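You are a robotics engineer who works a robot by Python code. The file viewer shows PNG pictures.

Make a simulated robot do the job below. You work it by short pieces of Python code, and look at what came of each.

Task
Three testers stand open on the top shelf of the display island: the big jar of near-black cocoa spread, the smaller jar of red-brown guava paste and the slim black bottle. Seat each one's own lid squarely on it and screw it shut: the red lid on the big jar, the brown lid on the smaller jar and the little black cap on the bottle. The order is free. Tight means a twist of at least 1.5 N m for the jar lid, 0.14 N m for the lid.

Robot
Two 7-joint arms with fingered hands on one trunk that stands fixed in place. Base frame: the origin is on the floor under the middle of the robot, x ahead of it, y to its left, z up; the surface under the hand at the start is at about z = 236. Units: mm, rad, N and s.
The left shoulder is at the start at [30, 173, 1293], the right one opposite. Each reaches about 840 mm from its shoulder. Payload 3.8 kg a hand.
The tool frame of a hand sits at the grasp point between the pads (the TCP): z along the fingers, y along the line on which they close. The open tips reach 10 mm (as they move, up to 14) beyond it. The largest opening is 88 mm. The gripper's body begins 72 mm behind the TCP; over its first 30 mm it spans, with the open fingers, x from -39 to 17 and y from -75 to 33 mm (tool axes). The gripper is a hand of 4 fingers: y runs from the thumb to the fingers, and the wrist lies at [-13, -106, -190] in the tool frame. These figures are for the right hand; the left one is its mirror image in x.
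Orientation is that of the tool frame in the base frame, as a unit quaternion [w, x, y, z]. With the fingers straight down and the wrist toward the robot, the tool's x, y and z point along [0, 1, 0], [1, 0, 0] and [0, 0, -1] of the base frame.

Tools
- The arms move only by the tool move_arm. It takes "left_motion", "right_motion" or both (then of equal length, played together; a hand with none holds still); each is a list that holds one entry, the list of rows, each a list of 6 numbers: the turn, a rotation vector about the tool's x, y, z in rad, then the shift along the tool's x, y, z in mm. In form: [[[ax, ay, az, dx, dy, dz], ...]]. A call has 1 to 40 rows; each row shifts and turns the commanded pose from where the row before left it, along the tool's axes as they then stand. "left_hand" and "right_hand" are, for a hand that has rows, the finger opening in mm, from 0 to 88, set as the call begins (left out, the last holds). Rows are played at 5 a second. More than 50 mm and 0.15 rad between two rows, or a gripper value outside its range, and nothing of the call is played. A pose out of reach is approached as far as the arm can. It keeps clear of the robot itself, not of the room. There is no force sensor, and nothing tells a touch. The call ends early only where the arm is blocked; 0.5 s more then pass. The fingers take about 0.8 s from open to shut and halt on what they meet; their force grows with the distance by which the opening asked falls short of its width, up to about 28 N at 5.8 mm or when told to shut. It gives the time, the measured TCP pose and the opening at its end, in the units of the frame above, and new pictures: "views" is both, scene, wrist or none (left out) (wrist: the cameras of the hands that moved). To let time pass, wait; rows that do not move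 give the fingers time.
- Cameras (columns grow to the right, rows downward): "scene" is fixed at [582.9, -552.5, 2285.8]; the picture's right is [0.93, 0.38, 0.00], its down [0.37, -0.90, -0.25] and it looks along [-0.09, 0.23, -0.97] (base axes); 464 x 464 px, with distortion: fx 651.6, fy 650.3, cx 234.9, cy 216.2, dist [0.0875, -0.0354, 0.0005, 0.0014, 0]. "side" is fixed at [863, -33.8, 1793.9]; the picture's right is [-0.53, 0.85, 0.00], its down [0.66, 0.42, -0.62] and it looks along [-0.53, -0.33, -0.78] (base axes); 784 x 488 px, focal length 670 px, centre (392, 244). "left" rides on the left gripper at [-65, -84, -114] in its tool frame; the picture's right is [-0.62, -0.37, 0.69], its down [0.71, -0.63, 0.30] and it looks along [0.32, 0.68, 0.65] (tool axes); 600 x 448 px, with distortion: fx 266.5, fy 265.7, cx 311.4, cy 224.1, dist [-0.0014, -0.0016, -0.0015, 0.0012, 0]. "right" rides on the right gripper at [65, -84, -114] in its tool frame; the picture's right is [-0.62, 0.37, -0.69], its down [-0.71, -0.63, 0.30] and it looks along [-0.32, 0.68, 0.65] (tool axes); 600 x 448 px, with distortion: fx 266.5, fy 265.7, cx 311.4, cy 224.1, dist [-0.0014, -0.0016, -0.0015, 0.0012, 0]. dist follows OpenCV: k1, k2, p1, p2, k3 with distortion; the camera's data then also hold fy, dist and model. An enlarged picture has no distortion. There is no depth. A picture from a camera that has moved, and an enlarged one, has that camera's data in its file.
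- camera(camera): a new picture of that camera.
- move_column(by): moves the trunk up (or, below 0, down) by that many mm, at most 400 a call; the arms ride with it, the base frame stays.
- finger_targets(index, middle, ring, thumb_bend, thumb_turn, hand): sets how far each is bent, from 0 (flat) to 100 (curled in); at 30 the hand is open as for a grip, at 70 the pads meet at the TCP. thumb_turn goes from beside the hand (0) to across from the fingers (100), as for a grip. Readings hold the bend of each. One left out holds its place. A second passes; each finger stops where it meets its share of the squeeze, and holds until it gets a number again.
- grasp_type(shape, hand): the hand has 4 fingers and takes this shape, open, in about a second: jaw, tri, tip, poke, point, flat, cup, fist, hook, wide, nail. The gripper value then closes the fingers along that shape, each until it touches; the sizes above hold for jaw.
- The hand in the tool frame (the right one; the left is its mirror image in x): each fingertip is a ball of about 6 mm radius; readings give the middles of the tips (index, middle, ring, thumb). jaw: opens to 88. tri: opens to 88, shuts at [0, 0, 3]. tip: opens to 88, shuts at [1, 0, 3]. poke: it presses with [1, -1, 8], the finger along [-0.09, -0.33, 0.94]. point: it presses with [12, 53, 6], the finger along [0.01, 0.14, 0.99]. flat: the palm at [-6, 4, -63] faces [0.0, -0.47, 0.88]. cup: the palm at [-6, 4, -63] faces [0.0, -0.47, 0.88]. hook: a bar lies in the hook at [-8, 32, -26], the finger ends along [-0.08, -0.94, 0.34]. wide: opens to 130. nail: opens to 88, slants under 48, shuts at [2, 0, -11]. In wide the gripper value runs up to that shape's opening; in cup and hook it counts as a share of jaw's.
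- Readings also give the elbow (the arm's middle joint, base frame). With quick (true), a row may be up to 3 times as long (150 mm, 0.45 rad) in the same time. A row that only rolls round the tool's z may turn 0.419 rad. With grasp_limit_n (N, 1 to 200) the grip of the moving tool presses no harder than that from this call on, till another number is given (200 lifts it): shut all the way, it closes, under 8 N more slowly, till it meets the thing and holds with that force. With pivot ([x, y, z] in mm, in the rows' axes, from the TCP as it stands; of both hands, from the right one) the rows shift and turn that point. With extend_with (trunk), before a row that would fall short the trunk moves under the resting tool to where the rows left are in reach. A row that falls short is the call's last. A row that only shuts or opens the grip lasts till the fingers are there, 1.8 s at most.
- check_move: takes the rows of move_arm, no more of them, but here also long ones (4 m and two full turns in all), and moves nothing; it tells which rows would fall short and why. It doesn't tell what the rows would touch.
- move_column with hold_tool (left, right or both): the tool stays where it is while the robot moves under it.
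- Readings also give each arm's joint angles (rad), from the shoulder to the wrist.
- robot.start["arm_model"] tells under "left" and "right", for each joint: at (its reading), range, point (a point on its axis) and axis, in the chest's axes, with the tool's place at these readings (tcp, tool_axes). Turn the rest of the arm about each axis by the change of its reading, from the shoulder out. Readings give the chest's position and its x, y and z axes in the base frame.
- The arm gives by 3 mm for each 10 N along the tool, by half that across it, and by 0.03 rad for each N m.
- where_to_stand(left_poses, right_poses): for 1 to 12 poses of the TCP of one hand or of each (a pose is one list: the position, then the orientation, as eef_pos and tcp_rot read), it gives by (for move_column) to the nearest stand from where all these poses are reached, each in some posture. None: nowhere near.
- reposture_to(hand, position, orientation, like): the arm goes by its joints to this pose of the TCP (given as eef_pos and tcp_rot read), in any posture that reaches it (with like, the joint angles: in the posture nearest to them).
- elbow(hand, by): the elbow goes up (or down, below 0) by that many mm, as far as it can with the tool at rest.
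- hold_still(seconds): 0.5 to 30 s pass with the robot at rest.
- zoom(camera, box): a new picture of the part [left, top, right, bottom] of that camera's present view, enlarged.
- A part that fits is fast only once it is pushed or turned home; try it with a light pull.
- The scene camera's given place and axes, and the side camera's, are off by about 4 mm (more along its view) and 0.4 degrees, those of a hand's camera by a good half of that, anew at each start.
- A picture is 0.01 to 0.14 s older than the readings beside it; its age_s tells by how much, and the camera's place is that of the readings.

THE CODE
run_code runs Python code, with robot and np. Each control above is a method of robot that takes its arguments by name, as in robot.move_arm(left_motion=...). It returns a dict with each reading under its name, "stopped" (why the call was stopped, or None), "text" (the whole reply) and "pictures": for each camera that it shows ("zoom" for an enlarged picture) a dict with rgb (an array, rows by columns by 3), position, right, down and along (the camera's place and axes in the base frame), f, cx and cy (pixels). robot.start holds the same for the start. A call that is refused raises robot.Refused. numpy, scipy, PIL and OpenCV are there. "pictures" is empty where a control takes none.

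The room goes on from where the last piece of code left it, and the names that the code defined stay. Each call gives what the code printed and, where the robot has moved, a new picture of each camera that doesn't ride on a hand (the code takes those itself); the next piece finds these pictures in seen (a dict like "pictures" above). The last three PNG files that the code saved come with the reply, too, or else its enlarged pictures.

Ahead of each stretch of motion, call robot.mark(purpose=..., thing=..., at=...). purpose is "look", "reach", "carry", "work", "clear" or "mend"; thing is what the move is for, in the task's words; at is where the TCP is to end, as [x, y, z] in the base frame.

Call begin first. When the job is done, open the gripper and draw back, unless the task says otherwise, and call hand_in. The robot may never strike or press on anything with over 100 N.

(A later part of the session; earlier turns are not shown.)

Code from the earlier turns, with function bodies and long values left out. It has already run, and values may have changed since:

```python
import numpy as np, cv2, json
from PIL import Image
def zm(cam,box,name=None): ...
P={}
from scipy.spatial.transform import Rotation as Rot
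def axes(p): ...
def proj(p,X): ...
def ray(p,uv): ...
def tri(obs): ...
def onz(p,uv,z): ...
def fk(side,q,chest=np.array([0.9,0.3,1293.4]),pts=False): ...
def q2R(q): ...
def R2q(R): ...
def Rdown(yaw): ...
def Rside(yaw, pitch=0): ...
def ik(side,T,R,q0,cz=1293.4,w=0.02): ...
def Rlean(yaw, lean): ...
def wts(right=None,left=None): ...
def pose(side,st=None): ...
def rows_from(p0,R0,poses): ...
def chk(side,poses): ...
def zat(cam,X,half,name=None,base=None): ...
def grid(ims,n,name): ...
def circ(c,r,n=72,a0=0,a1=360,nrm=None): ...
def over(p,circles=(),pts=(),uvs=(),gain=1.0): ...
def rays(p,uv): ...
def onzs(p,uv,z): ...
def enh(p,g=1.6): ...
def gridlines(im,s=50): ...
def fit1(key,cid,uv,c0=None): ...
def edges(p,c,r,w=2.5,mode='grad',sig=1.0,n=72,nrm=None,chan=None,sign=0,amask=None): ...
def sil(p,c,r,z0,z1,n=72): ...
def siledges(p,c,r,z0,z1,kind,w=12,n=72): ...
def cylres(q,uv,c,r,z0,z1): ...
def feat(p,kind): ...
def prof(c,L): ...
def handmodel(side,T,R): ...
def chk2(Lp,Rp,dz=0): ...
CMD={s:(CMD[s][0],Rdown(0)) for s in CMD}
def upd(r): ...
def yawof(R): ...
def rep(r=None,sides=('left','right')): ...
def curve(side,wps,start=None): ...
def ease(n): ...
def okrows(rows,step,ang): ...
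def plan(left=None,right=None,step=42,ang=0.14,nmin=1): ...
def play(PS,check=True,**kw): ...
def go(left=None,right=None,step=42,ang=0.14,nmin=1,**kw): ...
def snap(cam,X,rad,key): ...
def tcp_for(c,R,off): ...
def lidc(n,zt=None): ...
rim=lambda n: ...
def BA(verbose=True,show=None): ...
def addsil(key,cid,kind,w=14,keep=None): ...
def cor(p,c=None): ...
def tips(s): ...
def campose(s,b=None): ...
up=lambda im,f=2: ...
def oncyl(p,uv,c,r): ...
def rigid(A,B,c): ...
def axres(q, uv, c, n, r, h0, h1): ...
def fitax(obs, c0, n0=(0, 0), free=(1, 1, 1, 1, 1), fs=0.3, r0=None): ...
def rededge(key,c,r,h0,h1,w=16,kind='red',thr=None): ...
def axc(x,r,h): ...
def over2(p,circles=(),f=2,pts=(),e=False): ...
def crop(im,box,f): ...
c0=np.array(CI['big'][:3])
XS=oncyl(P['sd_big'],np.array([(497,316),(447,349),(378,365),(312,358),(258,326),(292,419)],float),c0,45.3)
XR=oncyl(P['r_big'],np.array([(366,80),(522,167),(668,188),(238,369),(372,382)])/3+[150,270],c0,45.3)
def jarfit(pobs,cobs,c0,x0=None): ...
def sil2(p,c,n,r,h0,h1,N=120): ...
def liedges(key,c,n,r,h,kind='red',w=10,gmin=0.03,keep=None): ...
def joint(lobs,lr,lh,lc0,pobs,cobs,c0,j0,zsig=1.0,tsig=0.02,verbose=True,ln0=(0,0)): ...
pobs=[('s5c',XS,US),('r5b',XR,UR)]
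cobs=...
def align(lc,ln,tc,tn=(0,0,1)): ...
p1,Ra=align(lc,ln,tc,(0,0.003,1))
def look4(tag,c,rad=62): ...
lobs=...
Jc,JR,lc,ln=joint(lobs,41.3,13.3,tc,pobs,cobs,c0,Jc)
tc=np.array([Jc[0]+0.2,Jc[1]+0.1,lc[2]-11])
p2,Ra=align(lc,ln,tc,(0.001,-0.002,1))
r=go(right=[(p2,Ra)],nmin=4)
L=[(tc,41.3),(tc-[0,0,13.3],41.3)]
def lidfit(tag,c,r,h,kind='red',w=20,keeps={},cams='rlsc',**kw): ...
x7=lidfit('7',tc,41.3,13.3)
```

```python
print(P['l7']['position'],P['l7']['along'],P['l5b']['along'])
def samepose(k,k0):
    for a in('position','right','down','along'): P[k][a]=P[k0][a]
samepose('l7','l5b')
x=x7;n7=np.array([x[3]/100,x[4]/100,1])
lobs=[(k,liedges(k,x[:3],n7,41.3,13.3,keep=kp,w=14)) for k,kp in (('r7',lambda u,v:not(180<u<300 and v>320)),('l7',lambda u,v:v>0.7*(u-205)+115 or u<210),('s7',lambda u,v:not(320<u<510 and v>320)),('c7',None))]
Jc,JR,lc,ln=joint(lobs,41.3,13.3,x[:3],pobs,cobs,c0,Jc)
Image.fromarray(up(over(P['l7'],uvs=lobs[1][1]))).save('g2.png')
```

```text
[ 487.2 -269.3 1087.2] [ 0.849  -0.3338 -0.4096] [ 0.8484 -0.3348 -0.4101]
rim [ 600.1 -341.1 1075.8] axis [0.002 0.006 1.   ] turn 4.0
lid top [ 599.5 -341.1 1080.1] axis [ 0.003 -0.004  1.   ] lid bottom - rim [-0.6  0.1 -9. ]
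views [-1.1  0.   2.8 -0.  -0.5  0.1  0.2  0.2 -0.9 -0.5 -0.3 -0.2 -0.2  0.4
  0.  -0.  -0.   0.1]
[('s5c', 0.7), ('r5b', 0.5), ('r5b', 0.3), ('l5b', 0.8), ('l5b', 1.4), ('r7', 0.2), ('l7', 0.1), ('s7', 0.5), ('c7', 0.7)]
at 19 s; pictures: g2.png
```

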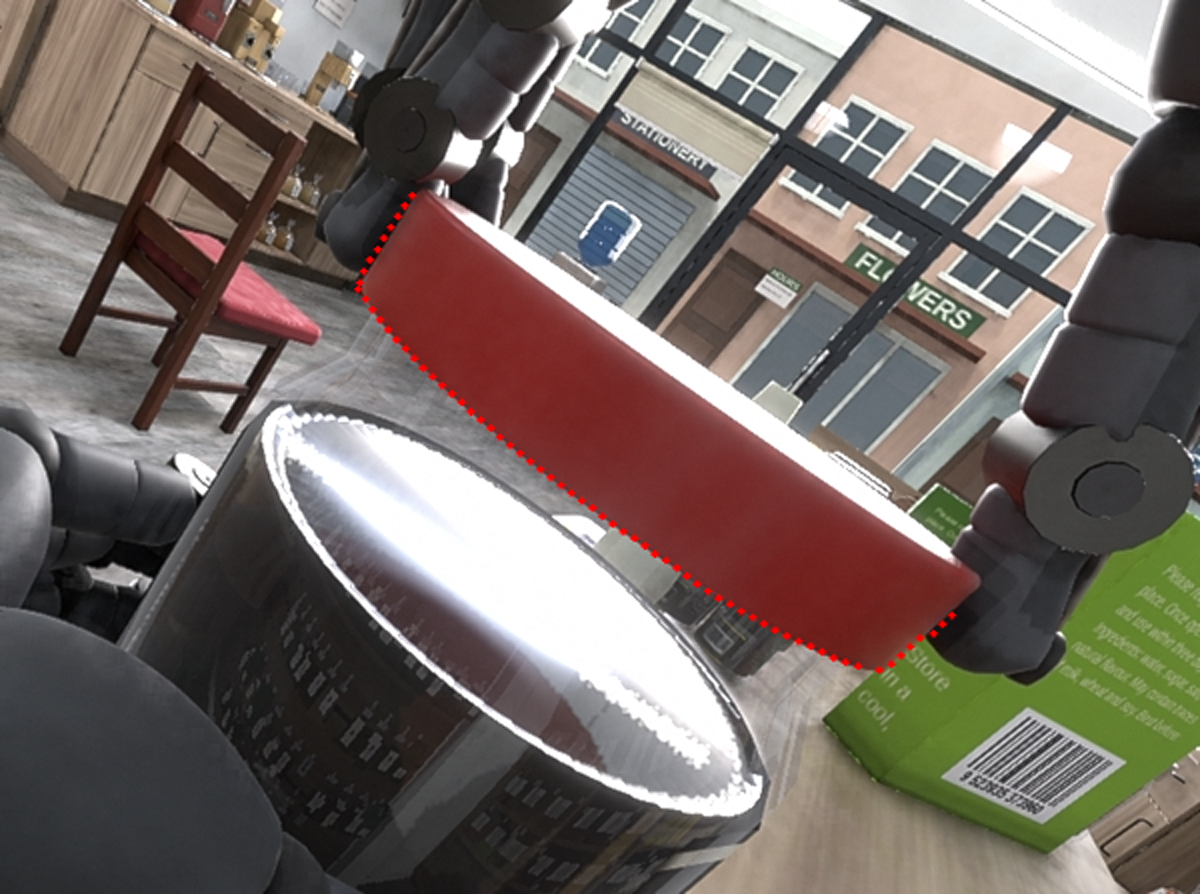

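```python
def turnposes(ax,deg,dz=0,start=None,ang=0.14,nmin=1):
    p,R=start or CMD['right'];ax=np.array([ax[0],ax[1],p[2]])
    for n in range(nmin,80):
        e=ease(n)
        if np.abs(np.diff(np.r_[0,e])*np.radians(deg)).max()<=ang: break
    out=[]
    for t in e:
        D=Rot.from_rotvec([0,0,np.radians(deg)*t]).as_matrix(); out.append((ax+D@(p-ax)+[0,0,dz*t],D@R))
    return out
AX=tc.copy()
PS={'right':turnposes(AX,-150,-2.5)}
robot.mark(purpose='work',thing='red lid',at=[float(v) for v in PS['right'][-1][0].round(0)])
r=play(PS); rep(r)
def lidheight(tag,c,r,h,base,kind='red',keep=None,**kw):
    snap('left',np.array(c)-[0,0,12],62,'l'+tag)
    return P['l'+tag]
Lref=P['l7']
def zoomlike(ref,key):
    b=robot.camera(camera=ref['cam'])['pictures'][ref['cam']]
    k=ref['f']/b['f'];H,W=ref['rgb'].shape[:2]
    l=b['cx']-ref['cx']/k;t=b['cy']-ref['cy']/k*b.get('fy',b['f'])/b['f']
    p=zm(ref['cam'],np.round([l,t,l+W/k,t+H/k]));p['cam']=ref['cam'];P[key]=p;return p
look4('8',tc)
grid([P['l7']['rgb'],P['l8']['rgb'],P['s7']['rgb'],P['s8']['rgb'],P['r7']['rgb'],P['r8']['rgb']],2,'g1.png')
```

```text
t 23.9 stopped: None
left [ 595.8 -336.6 1006.4] err [-6.8  2.4 -0.8] rot err(base) [-0.0016 -0.0009 -0.0231] w 72.3 bend [40.0, 45.0, 40.0, 36.0, 99.0]
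   tips [[-5.2, 34.9, 5.2], [7.8, 34.0, 3.4], [22.7, 39.9, 0.7], [2.3, -49.9, 1.2]] q [-0.894, 1.576, -0.478, 1.119, 0.258, -0.702, 1.559] elbow [243.6, -64.6, 1216.7]
right [ 607.  -350.5 1084.8] err [ 2.6 -5.  10.6] rot err(base) [-0.0243 -0.0145  0.0194] w 77.4 bend [40.0, 35.0, 34.0, 34.0, 98.0]
   tips [[6.5, 37.1, 6.2], [-5.7, 44.5, 3.2], [-22.0, 47.0, 0.7], [1.8, -36.7, 3.7]] q [-0.253, 1.042, -0.806, 0.866, -0.319, 1.281, 1.536] elbow [316.3, -178.4, 1311.1]
chest [-1.9, -0.4, 1161.8]
at 24 s; pictures: scene, side, g1.png
```

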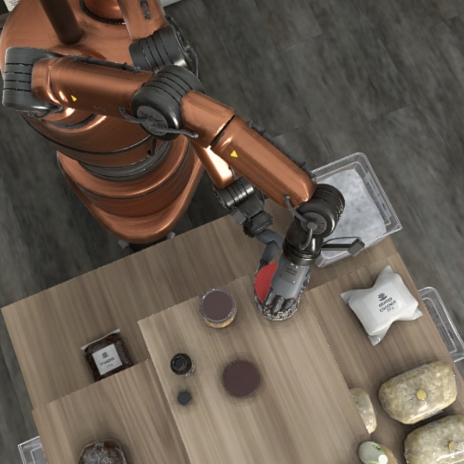

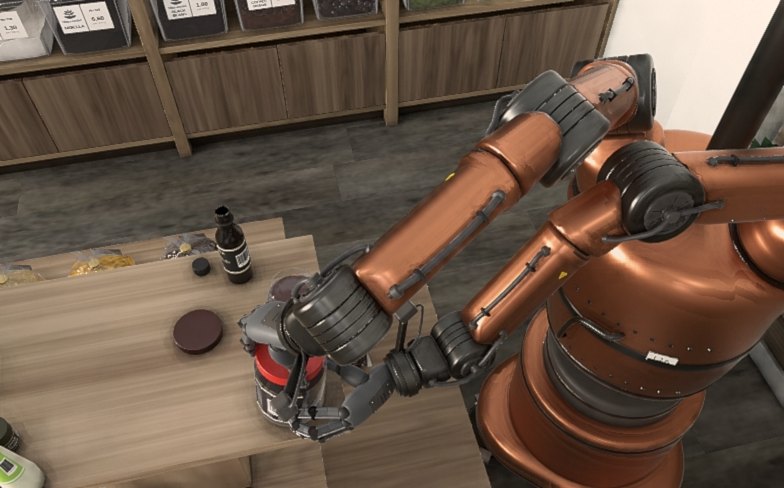

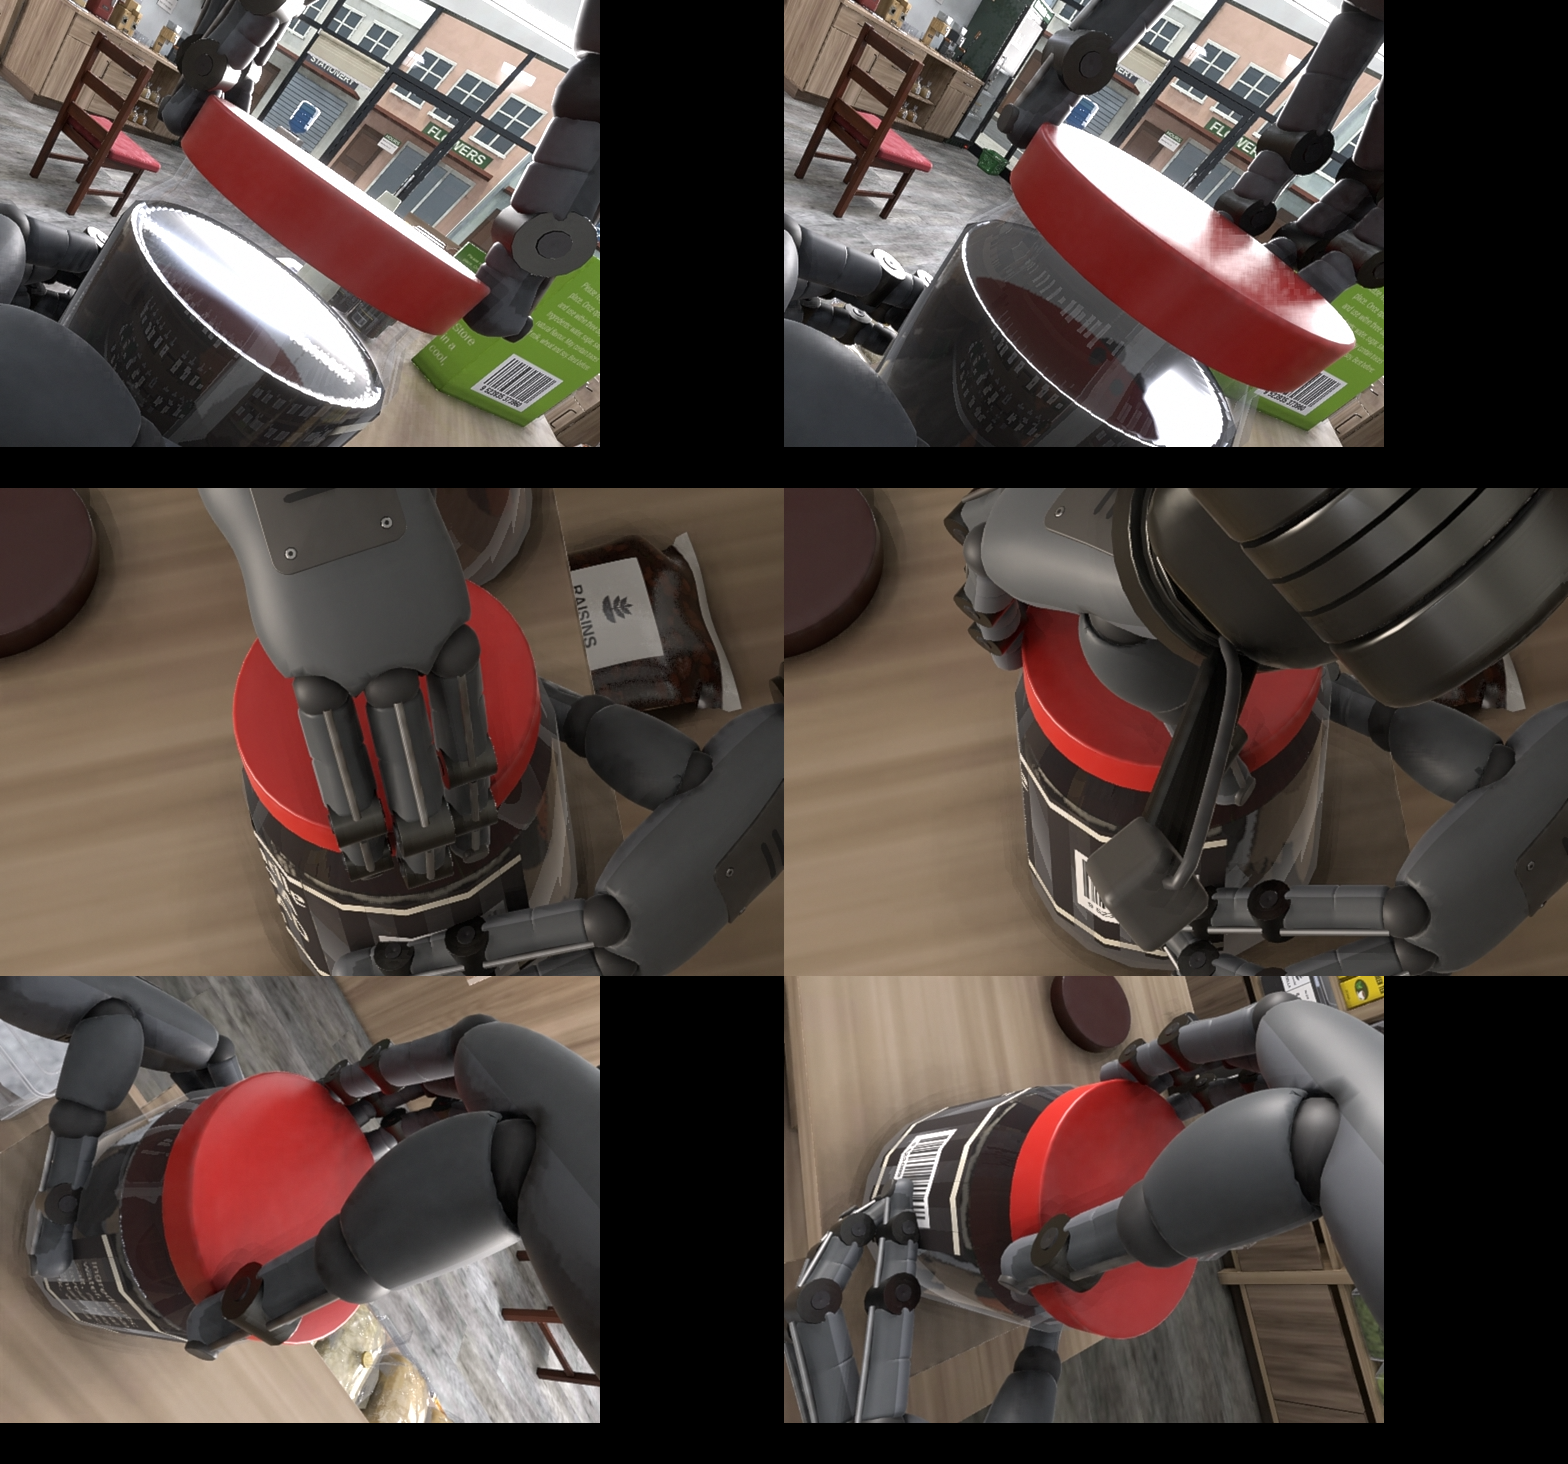

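```python
snap('right',[595,-340,1030],75,'r8b');snap('side',[595,-340,1020],72,'s8b');snap('left',[590,-340,1030],85,'l8b');snap('scene',[595,-340,1020],70,'c8b')
Image.fromarray(up(enh(P['r8b'],1.3))).save('g1.png');Image.fromarray(up(enh(P['s8b'],1.3))).save('g2.png')
grid([P['l8b']['rgb'],enh(P['c8b'],1.3),P['l8_full']['rgb'],P['r8_full']['rgb']],2,'g3.png')
x8=lidfit('8',tc+[-8,0,2],41.3,13.3,w=40)
```

```text
lid top [ 584.55 -351.17 1078.92] tilt% [ 1.17 -0.4 ] [('r8', 1.89, -0.19), ('l8', 1.77, -0.33), ('s8', 0.77, 0.02), ('c8', 0.54, 0.14)]
at 24 s; pictures: g1.png, g2.png, g3.png
```

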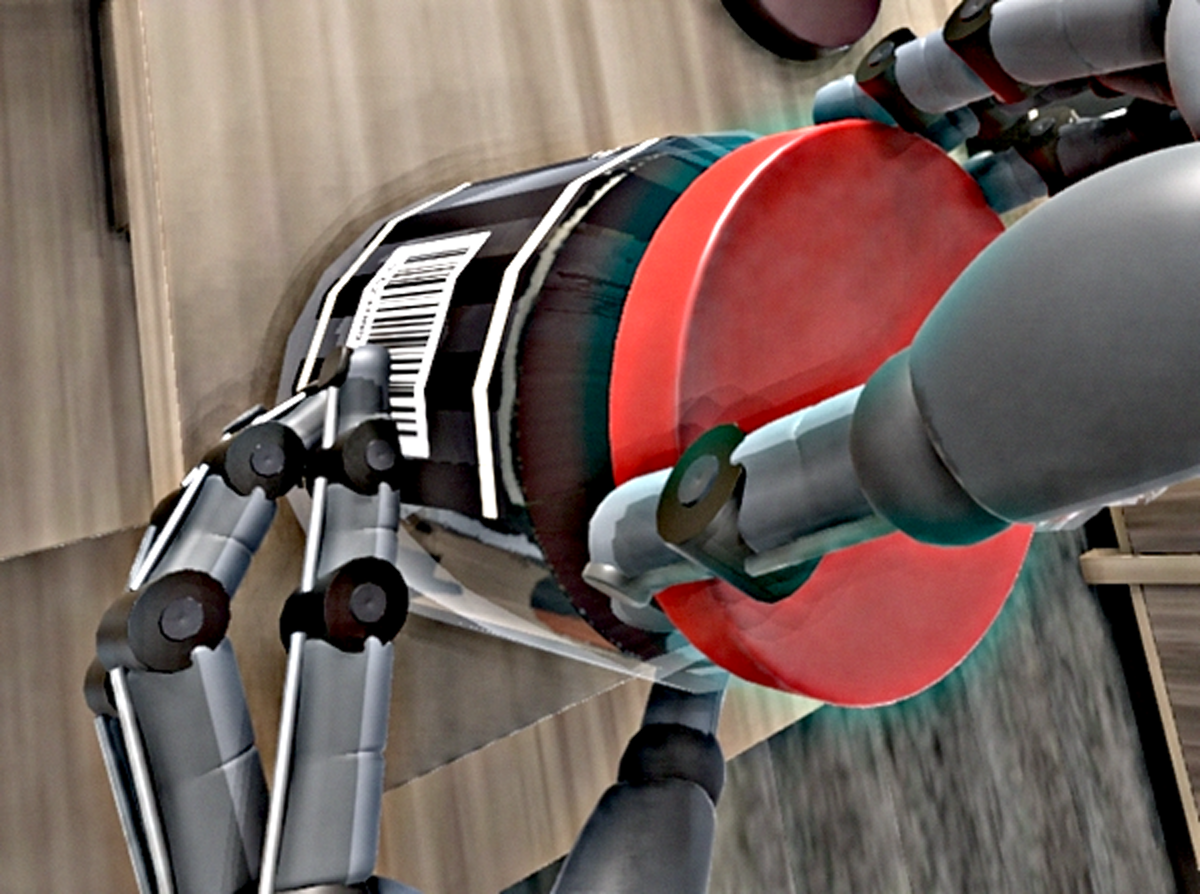

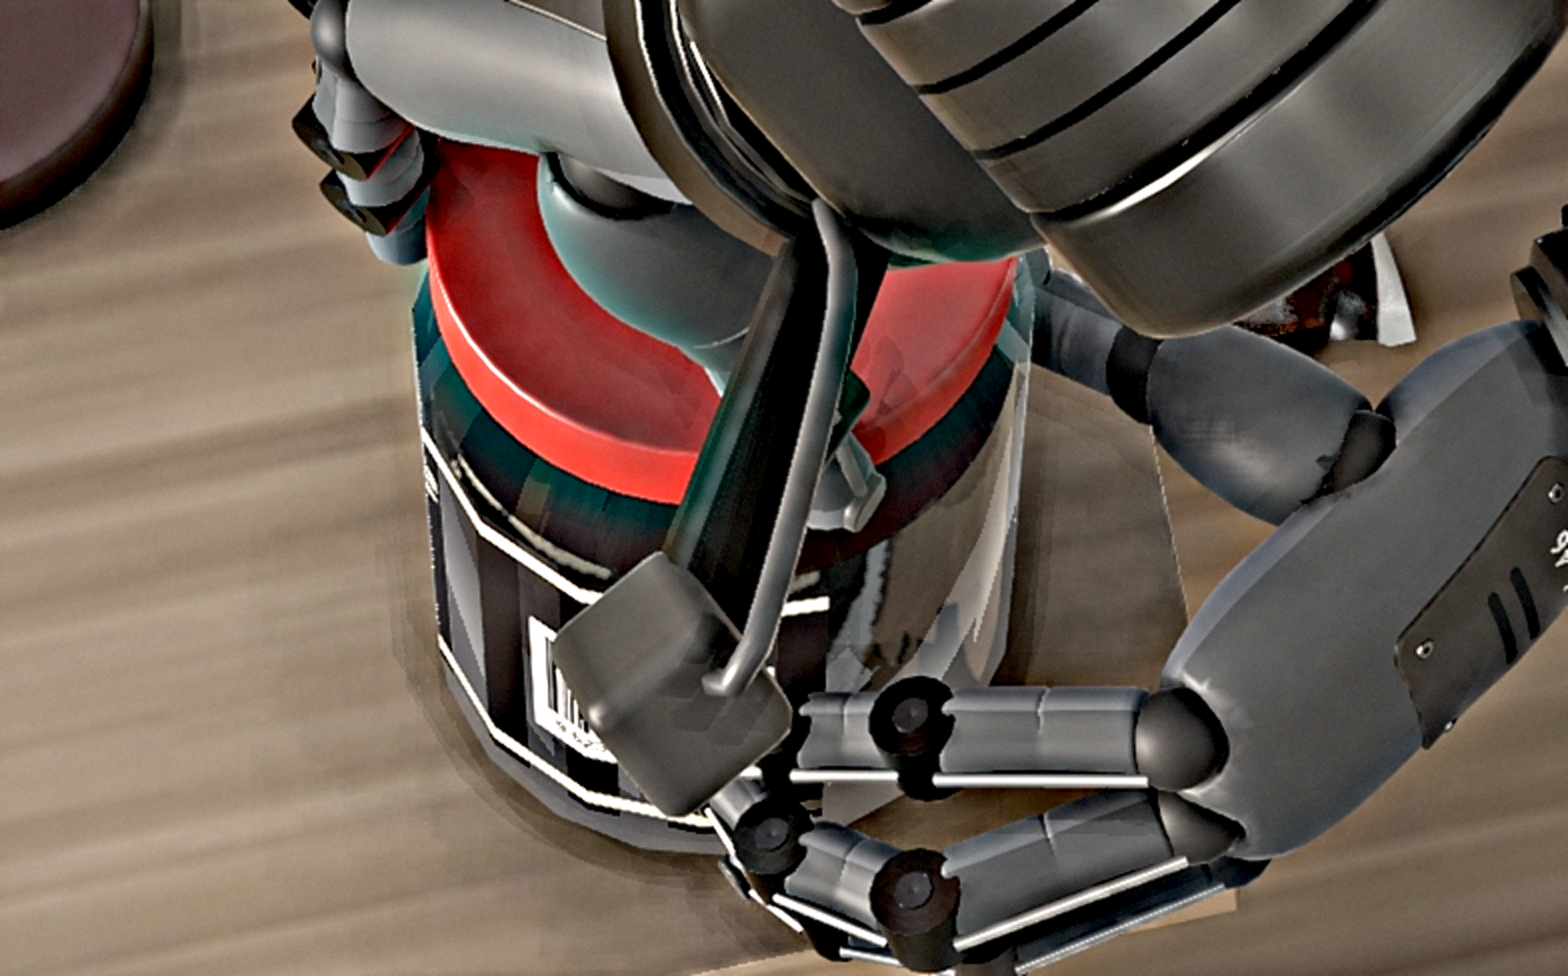

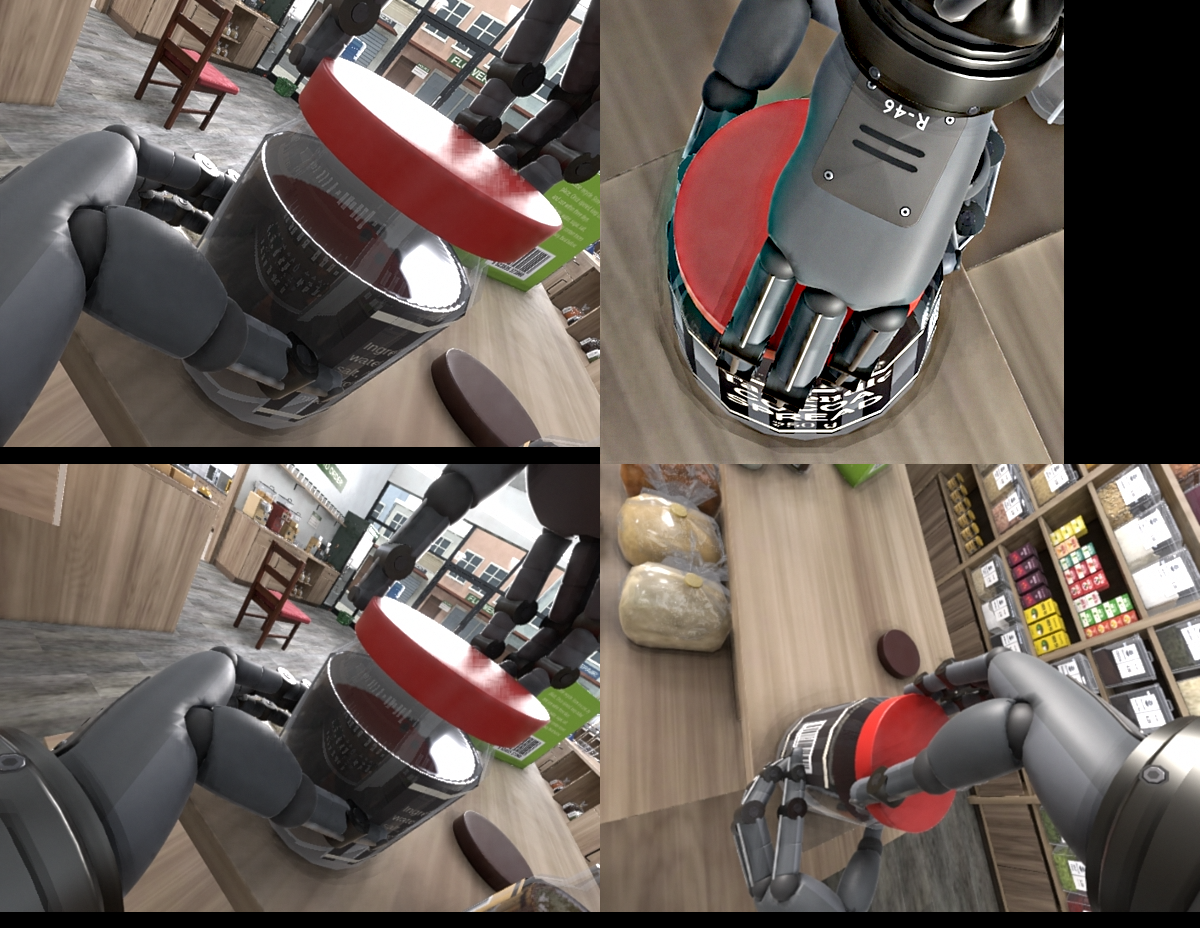

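```python
XT=XS[:5].copy();XT[:,2]=1038.6;XB=XT.copy();XB[:,2]=975.8
pobs8=[('r8b',np.vstack([XT,XB[2:]]),np.array([(490,516),(481,394),(511,272),(571,184),(655,140),(331,291),(388,222),(470,184)])/2),
('s8b',np.vstack([XT[[0,2,3,4]],XB[2:]]),np.array([(829,603),(583,597),(482,529),(427,436),(590,798),(496,733),(441,642)])/2),
('l8b',np.array([XR[0],XR[1],XR[3]]),np.array([(379,314),(423,331),(302,400)],float))]
J8,R8=jarfit(pobs8[:2],[],c0,[-15,-15,0,-8,-12,-55])
print('base',(J8-116*R8[:,2]).round(1),'tilt',np.degrees(np.arccos(R8[2,2])).round(1))
n8=R8[:,2];l8=J8+3*n8
grid([over(P[k],[(l8,41.3,n8),(l8-13.3*n8,41.3,n8),(J8-116*n8,44,n8)],pts=(np.vstack([XT,XB,XR])-c0)@R8.T+J8) for k in('r8b','s8b','l8b','c8b')],2,'g1.png')
```

```text
rim centre [ 584.1 -351.7 1076.6] axis [-0.099  0.066  0.993] turn -24.2 sd [0.8 0.9 2.  0.6 0.6 0.8] view shifts [ 1.3 -0.2]
[[-0.2, -0.5, -0.4, 0.7, -0.2, 0.1, 0.5, -0.1, -0.1, -0.1, -0.1, 0.6, 0.6, -0.1, -0.2, -0.2], [-0.3, -0.1, 0.2, -0.1, 0.2, -0.0, -0.5, -0.7, 0.3, 0.2, 0.0, 0.3, -0.2, -0.2], [0.8, -0.2]]
base [ 595.5 -359.4  961.4] tilt 6.8
at 24 s; pictures: g1.png
```

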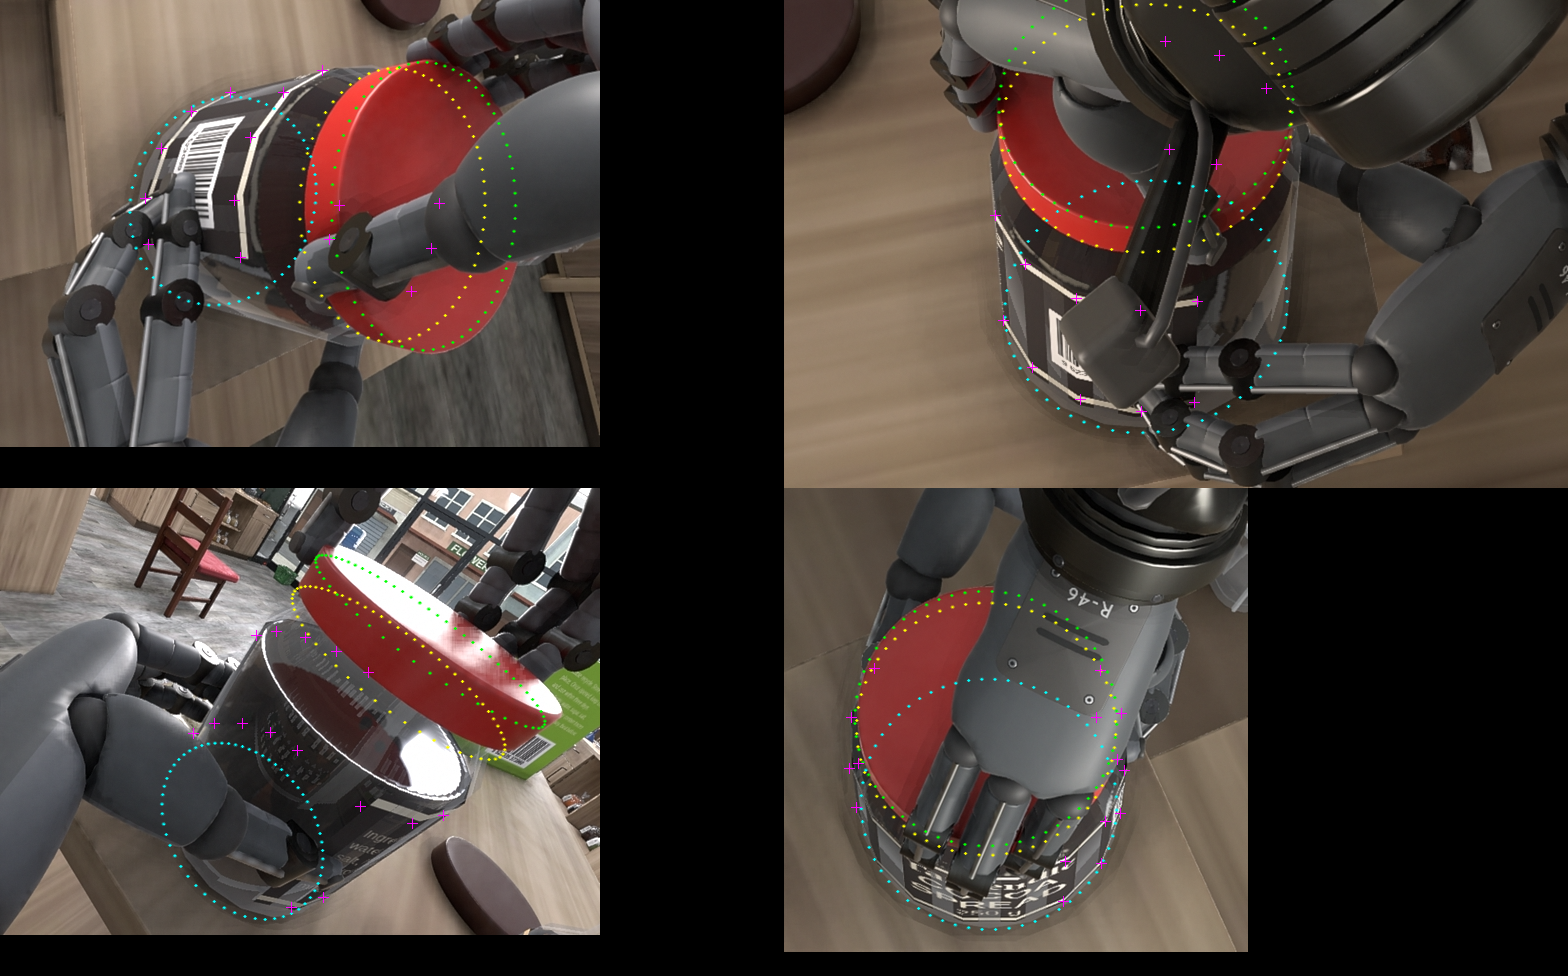

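```python
p,R=CMD['right']; pm=pose('right')[0]
robot.mark(purpose='mend',thing='big jar',at=[590,-350,1105])
pl,Rl=CMD['left']
Rb=Rot.from_rotvec([0,0,0.02]).as_matrix()@R
PS={'right':[(pm+[0,0,-2],Rb),(pm+[-1,0,1],Rb),(pm+[-4,0,10],Rb),(pm+[-8,0,20],Rb)],'left':[(pl+[-3,1,0],Rl)]*4}
r=play(PS,right_hand=112); rep(r)
look4('9',[592,-352,1078])
grid([P[k+'9']['rgb'] for k in 'rlsc'],2,'g1.png')
```

```text
t 25.2 stopped: None
left [ 601.6 -334.9 1005.8] err [ 2.   3.1 -1.4] rot err(base) [-0.0005  0.0061 -0.0042] w 70.3 bend [43.0, 45.0, 46.0, 33.0, 99.0]
   tips [[-4.0, 34.8, 4.4], [9.5, 33.8, 3.3], [23.4, 33.4, 0.1], [1.3, -45.0, 2.9]] q [-0.897, 1.583, -0.483, 1.107, 0.3, -0.691, 1.536] elbow [246.1, -65.0, 1212.7]
right [ 599.2 -351.1 1106. ] err [ 0.2 -0.6  1.2] rot err(base) [ 0.0004  0.0024 -0.0008] w 106.7 bend [19.0, 22.0, 20.0, 0.0, 100.0]
   tips [[5.5, 61.5, -2.8], [-9.0, 60.9, -3.8], [-23.2, 61.6, -7.1], [0.0, -61.7, -6.0]] q [-0.264, 0.995, -0.806, 0.867, -0.319, 1.328, 1.494] elbow [309.4, -181.1, 1325.4]
chest [-0.0, 0.5, 1163.9]
at 25 s; pictures: scene, side, g1.png
```

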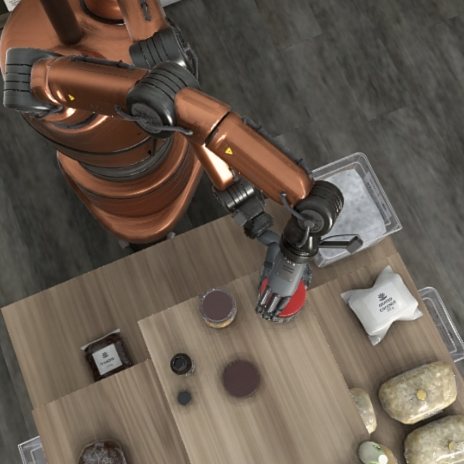

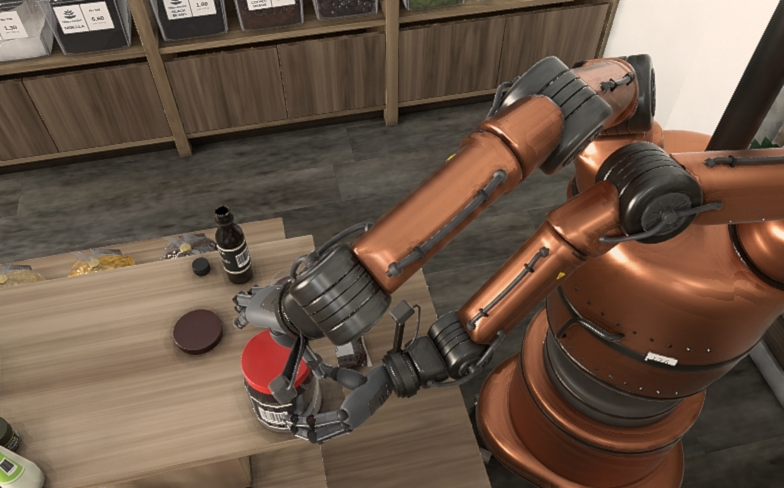

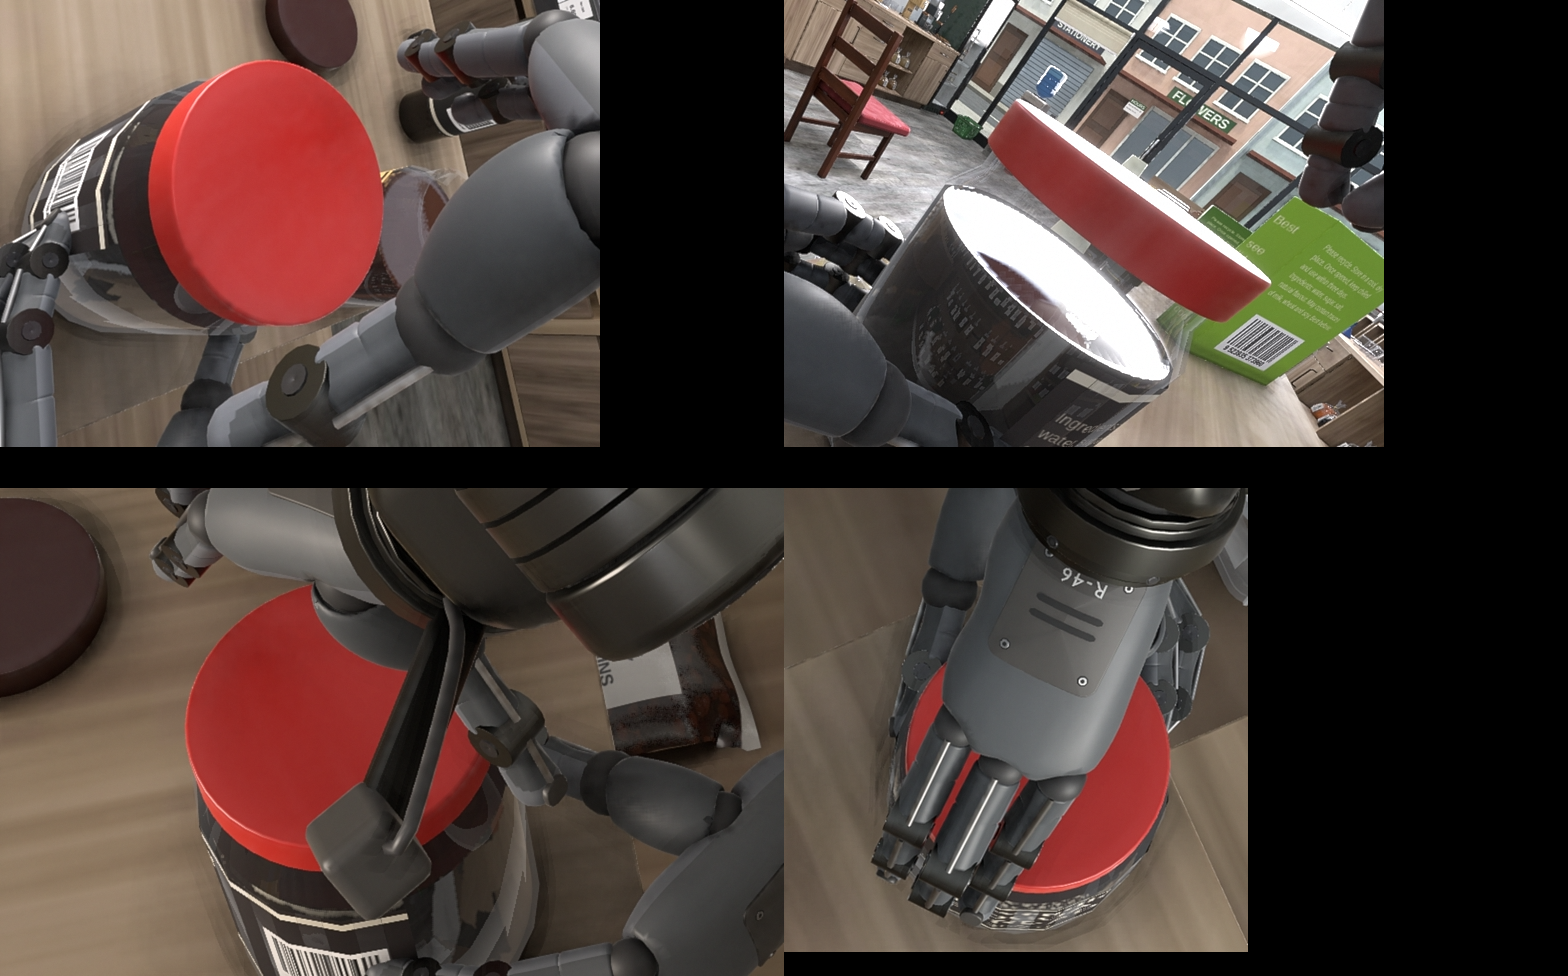

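```python
PS=plan(right=[([602,-350,1108],Rdown(-10))])
PS['left']=[CMD['left']]*len(PS['right'])
r=play(PS,left_hand=130); rep(r)
look4('10',[600,-360,1078])
snap('side',[600,-360,1020],72,'s10b');snap('right',[600,-360,1030],75,'r10b');snap('left',[600,-360,1020],85,'l10b')
grid([P[k+'10']['rgb'] for k in 'rlsc']+[P['r10b']['rgb'],P['l10b']['rgb']],2,'g1.png');Image.fromarray(up(enh(P['s10b'],1.3))).save('g2.png')
x10=lidfit('10',np.array([599,-360,1078]),41.3,13.3,w=40)
```

```text
t 28.3 stopped: None
left [ 600.4 -336.5 1007.8] err [0.8 1.5 0.6] rot err(base) [-0.0022 -0.0015 -0.0015] w 129.2 bend [13.0, 15.0, 12.0, 0.0, 100.0]
   tips [[-4.9, 69.9, -11.7], [8.6, 70.4, -10.9], [22.5, 71.8, -14.3], [0.2, -70.0, -12.5]] q [-0.901, 1.583, -0.485, 1.103, 0.307, -0.691, 1.531] elbow [241.3, -64.6, 1210.6]
right [ 603.1 -350.5 1110.7] err [ 1.1 -0.5  2.7] rot err(base) [ 0.0013 -0.0015  0.0004] w 111.9 bend [22.0, 22.0, 20.0, 0.0, 100.0]
   tips [[4.7, 60.5, -5.5], [-9.0, 60.9, -3.8], [-23.2, 61.6, -7.1], [0.0, -61.7, -6.0]] q [0.145, 0.515, -0.136, 1.429, -0.342, 0.478, 0.065] elbow [216.9, -293.5, 1397.8]
chest [-0.4, 0.3, 1163.9]
lid top [ 601.59 -360.4  1077.1 ] tilt% [ 3.67 -3.53] [('r10', 1.05, 0.83), ('l10', 0.5, -0.27), ('s10', 0.27, -0.03), ('c10', 0.88, 0.85)]
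at 28 s; pictures: scene, side, g1.png, g2.png
```

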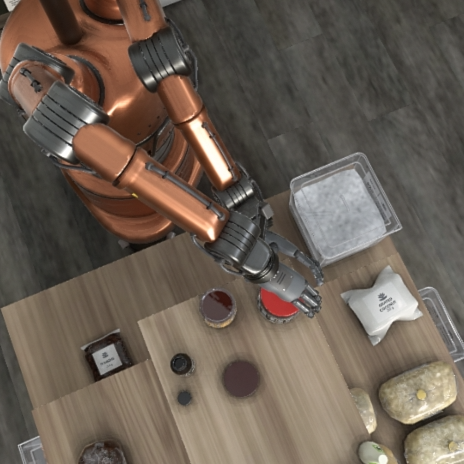

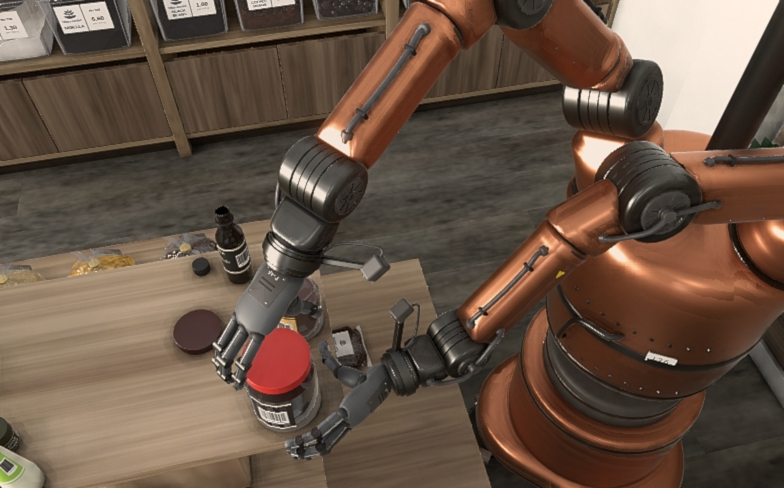

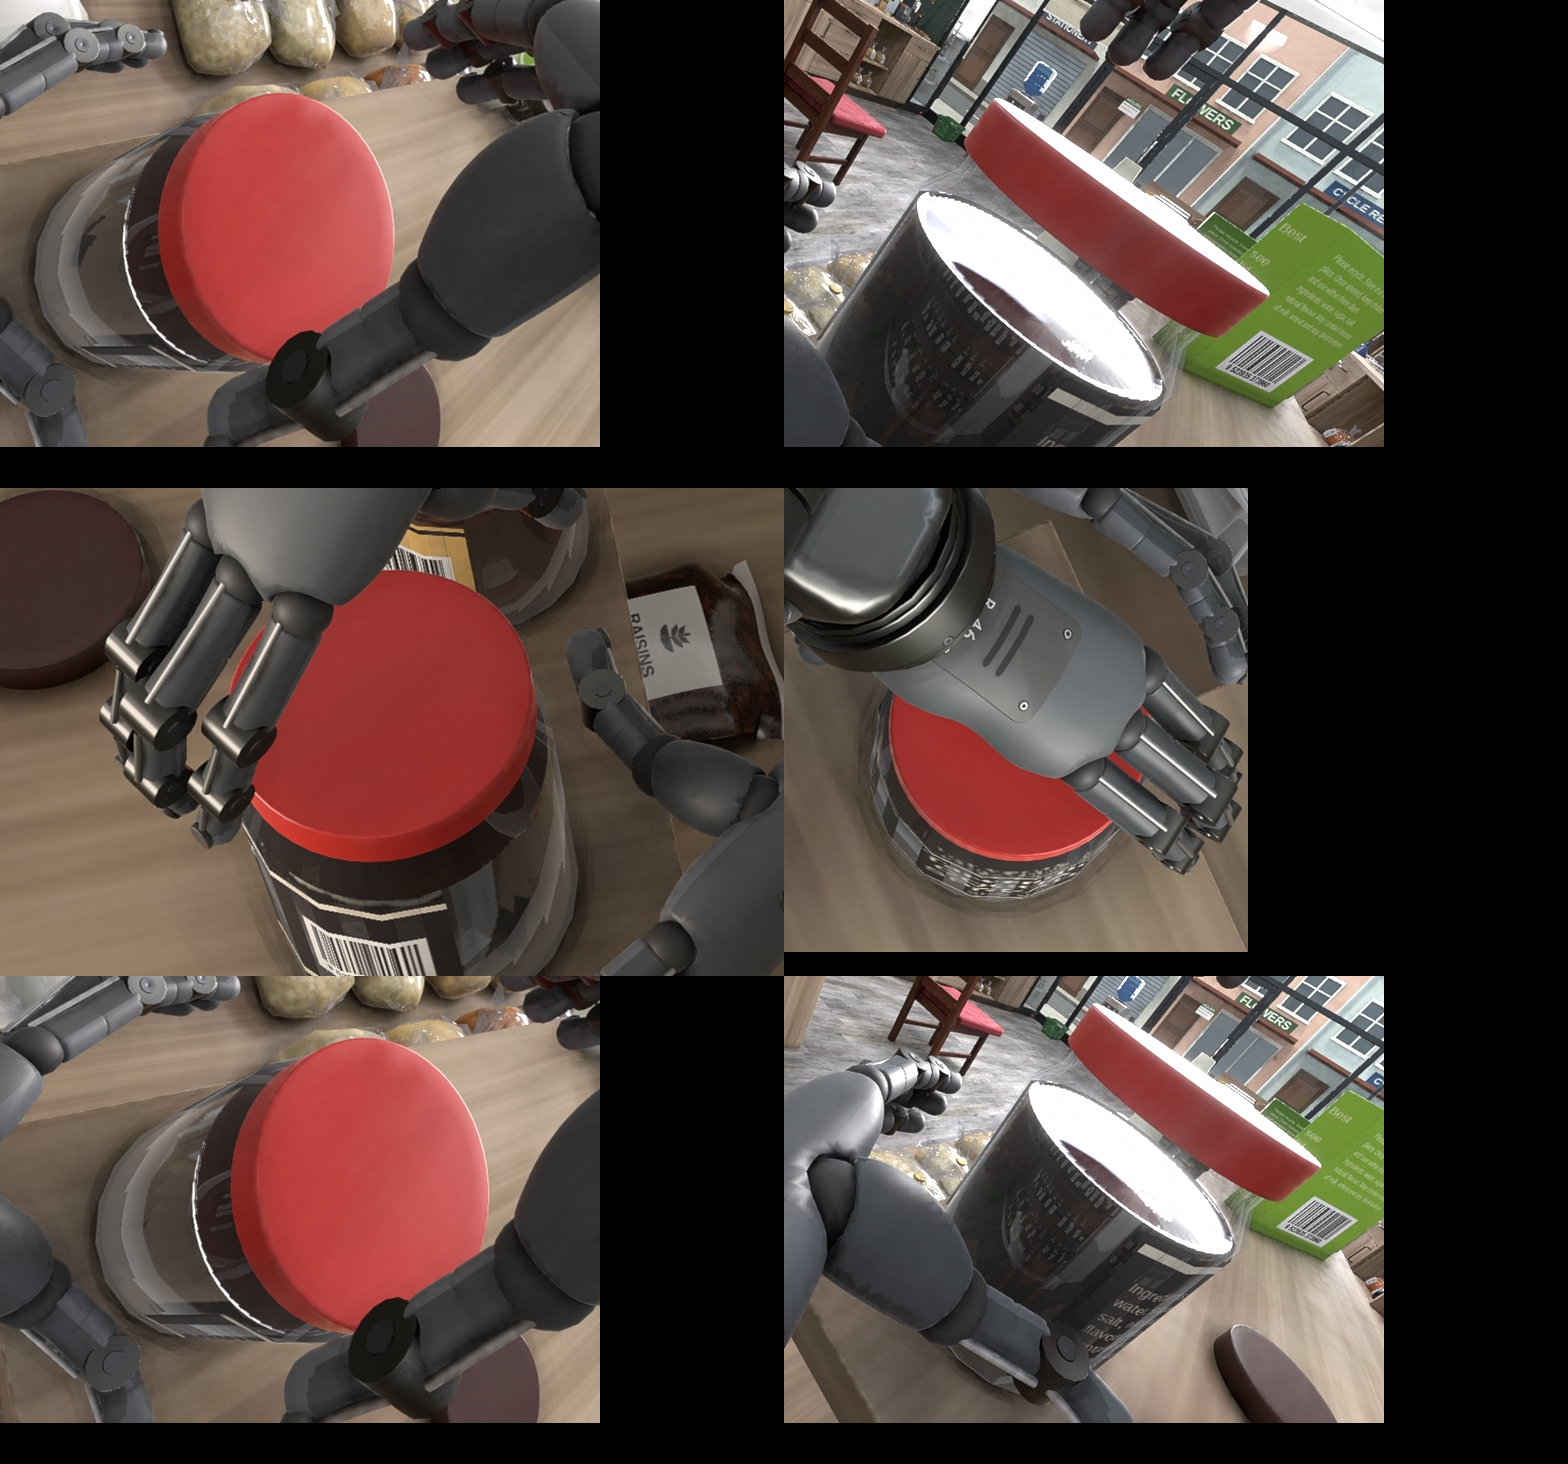

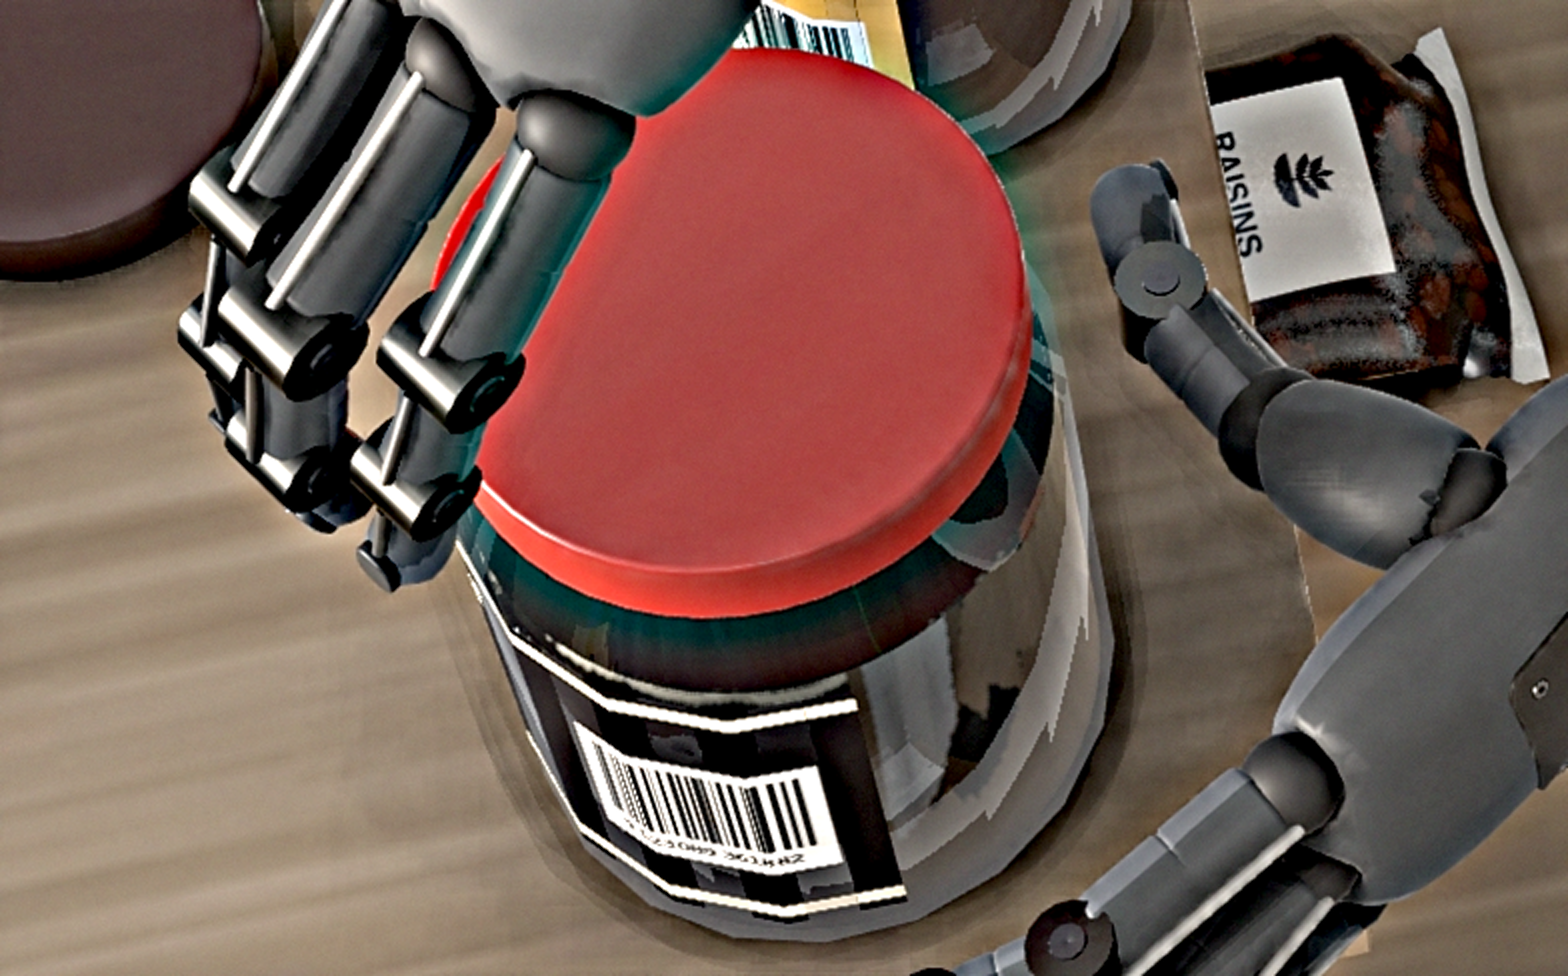

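```python
pobs10=[('s10b',np.vstack([XT,XB[:4]]),np.array([(856,705),(730,726),(610,704),(515,640),(470,570),(904,891),(790,912),(672,889),(582,828)])/2)]
x=x10
lobs=[(k,liedges(k,x[:3],[0,0,1],41.3,13.3,keep=kp,w=16)) for k,kp in (('r10',lambda u,v:not(u>250 and v>290)),('l10',lambda u,v:v>0.7*(u-205)+112 or u<205),('s10',lambda u,v:u>260 or v>330),('c10',None))]
J10,R10,lc,ln=joint(lobs,41.3,13.3,x[:3],pobs10,[],c0,[601,-360,1075],zsig=0.1,tsig=0.001)
grid([over(P[k],[(lc,41.3,ln),(lc-13.3*ln,41.3,ln)],uvs=u) for k,u in lobs],2,'g1.png')
```

```text
rim [ 602.5 -361.4 1074.9] axis [0. 0. 1.] turn -23.5
lid top [ 601.4 -360.7 1077.1] axis [0.007 0.003 1.   ] lid bottom - rim [ -1.2   0.6 -11.2]
views [-1.2  0.6  2.2 -0.4 -0.5 -0.3  0.3  0.9  1.7 -0.3  0.1 -0.1]
[('s10b', 1.4), ('r10', 0.1), ('l10', 0.1), ('s10', 0.4), ('c10', 0.5)]
at 28 s; pictures: g1.png
```

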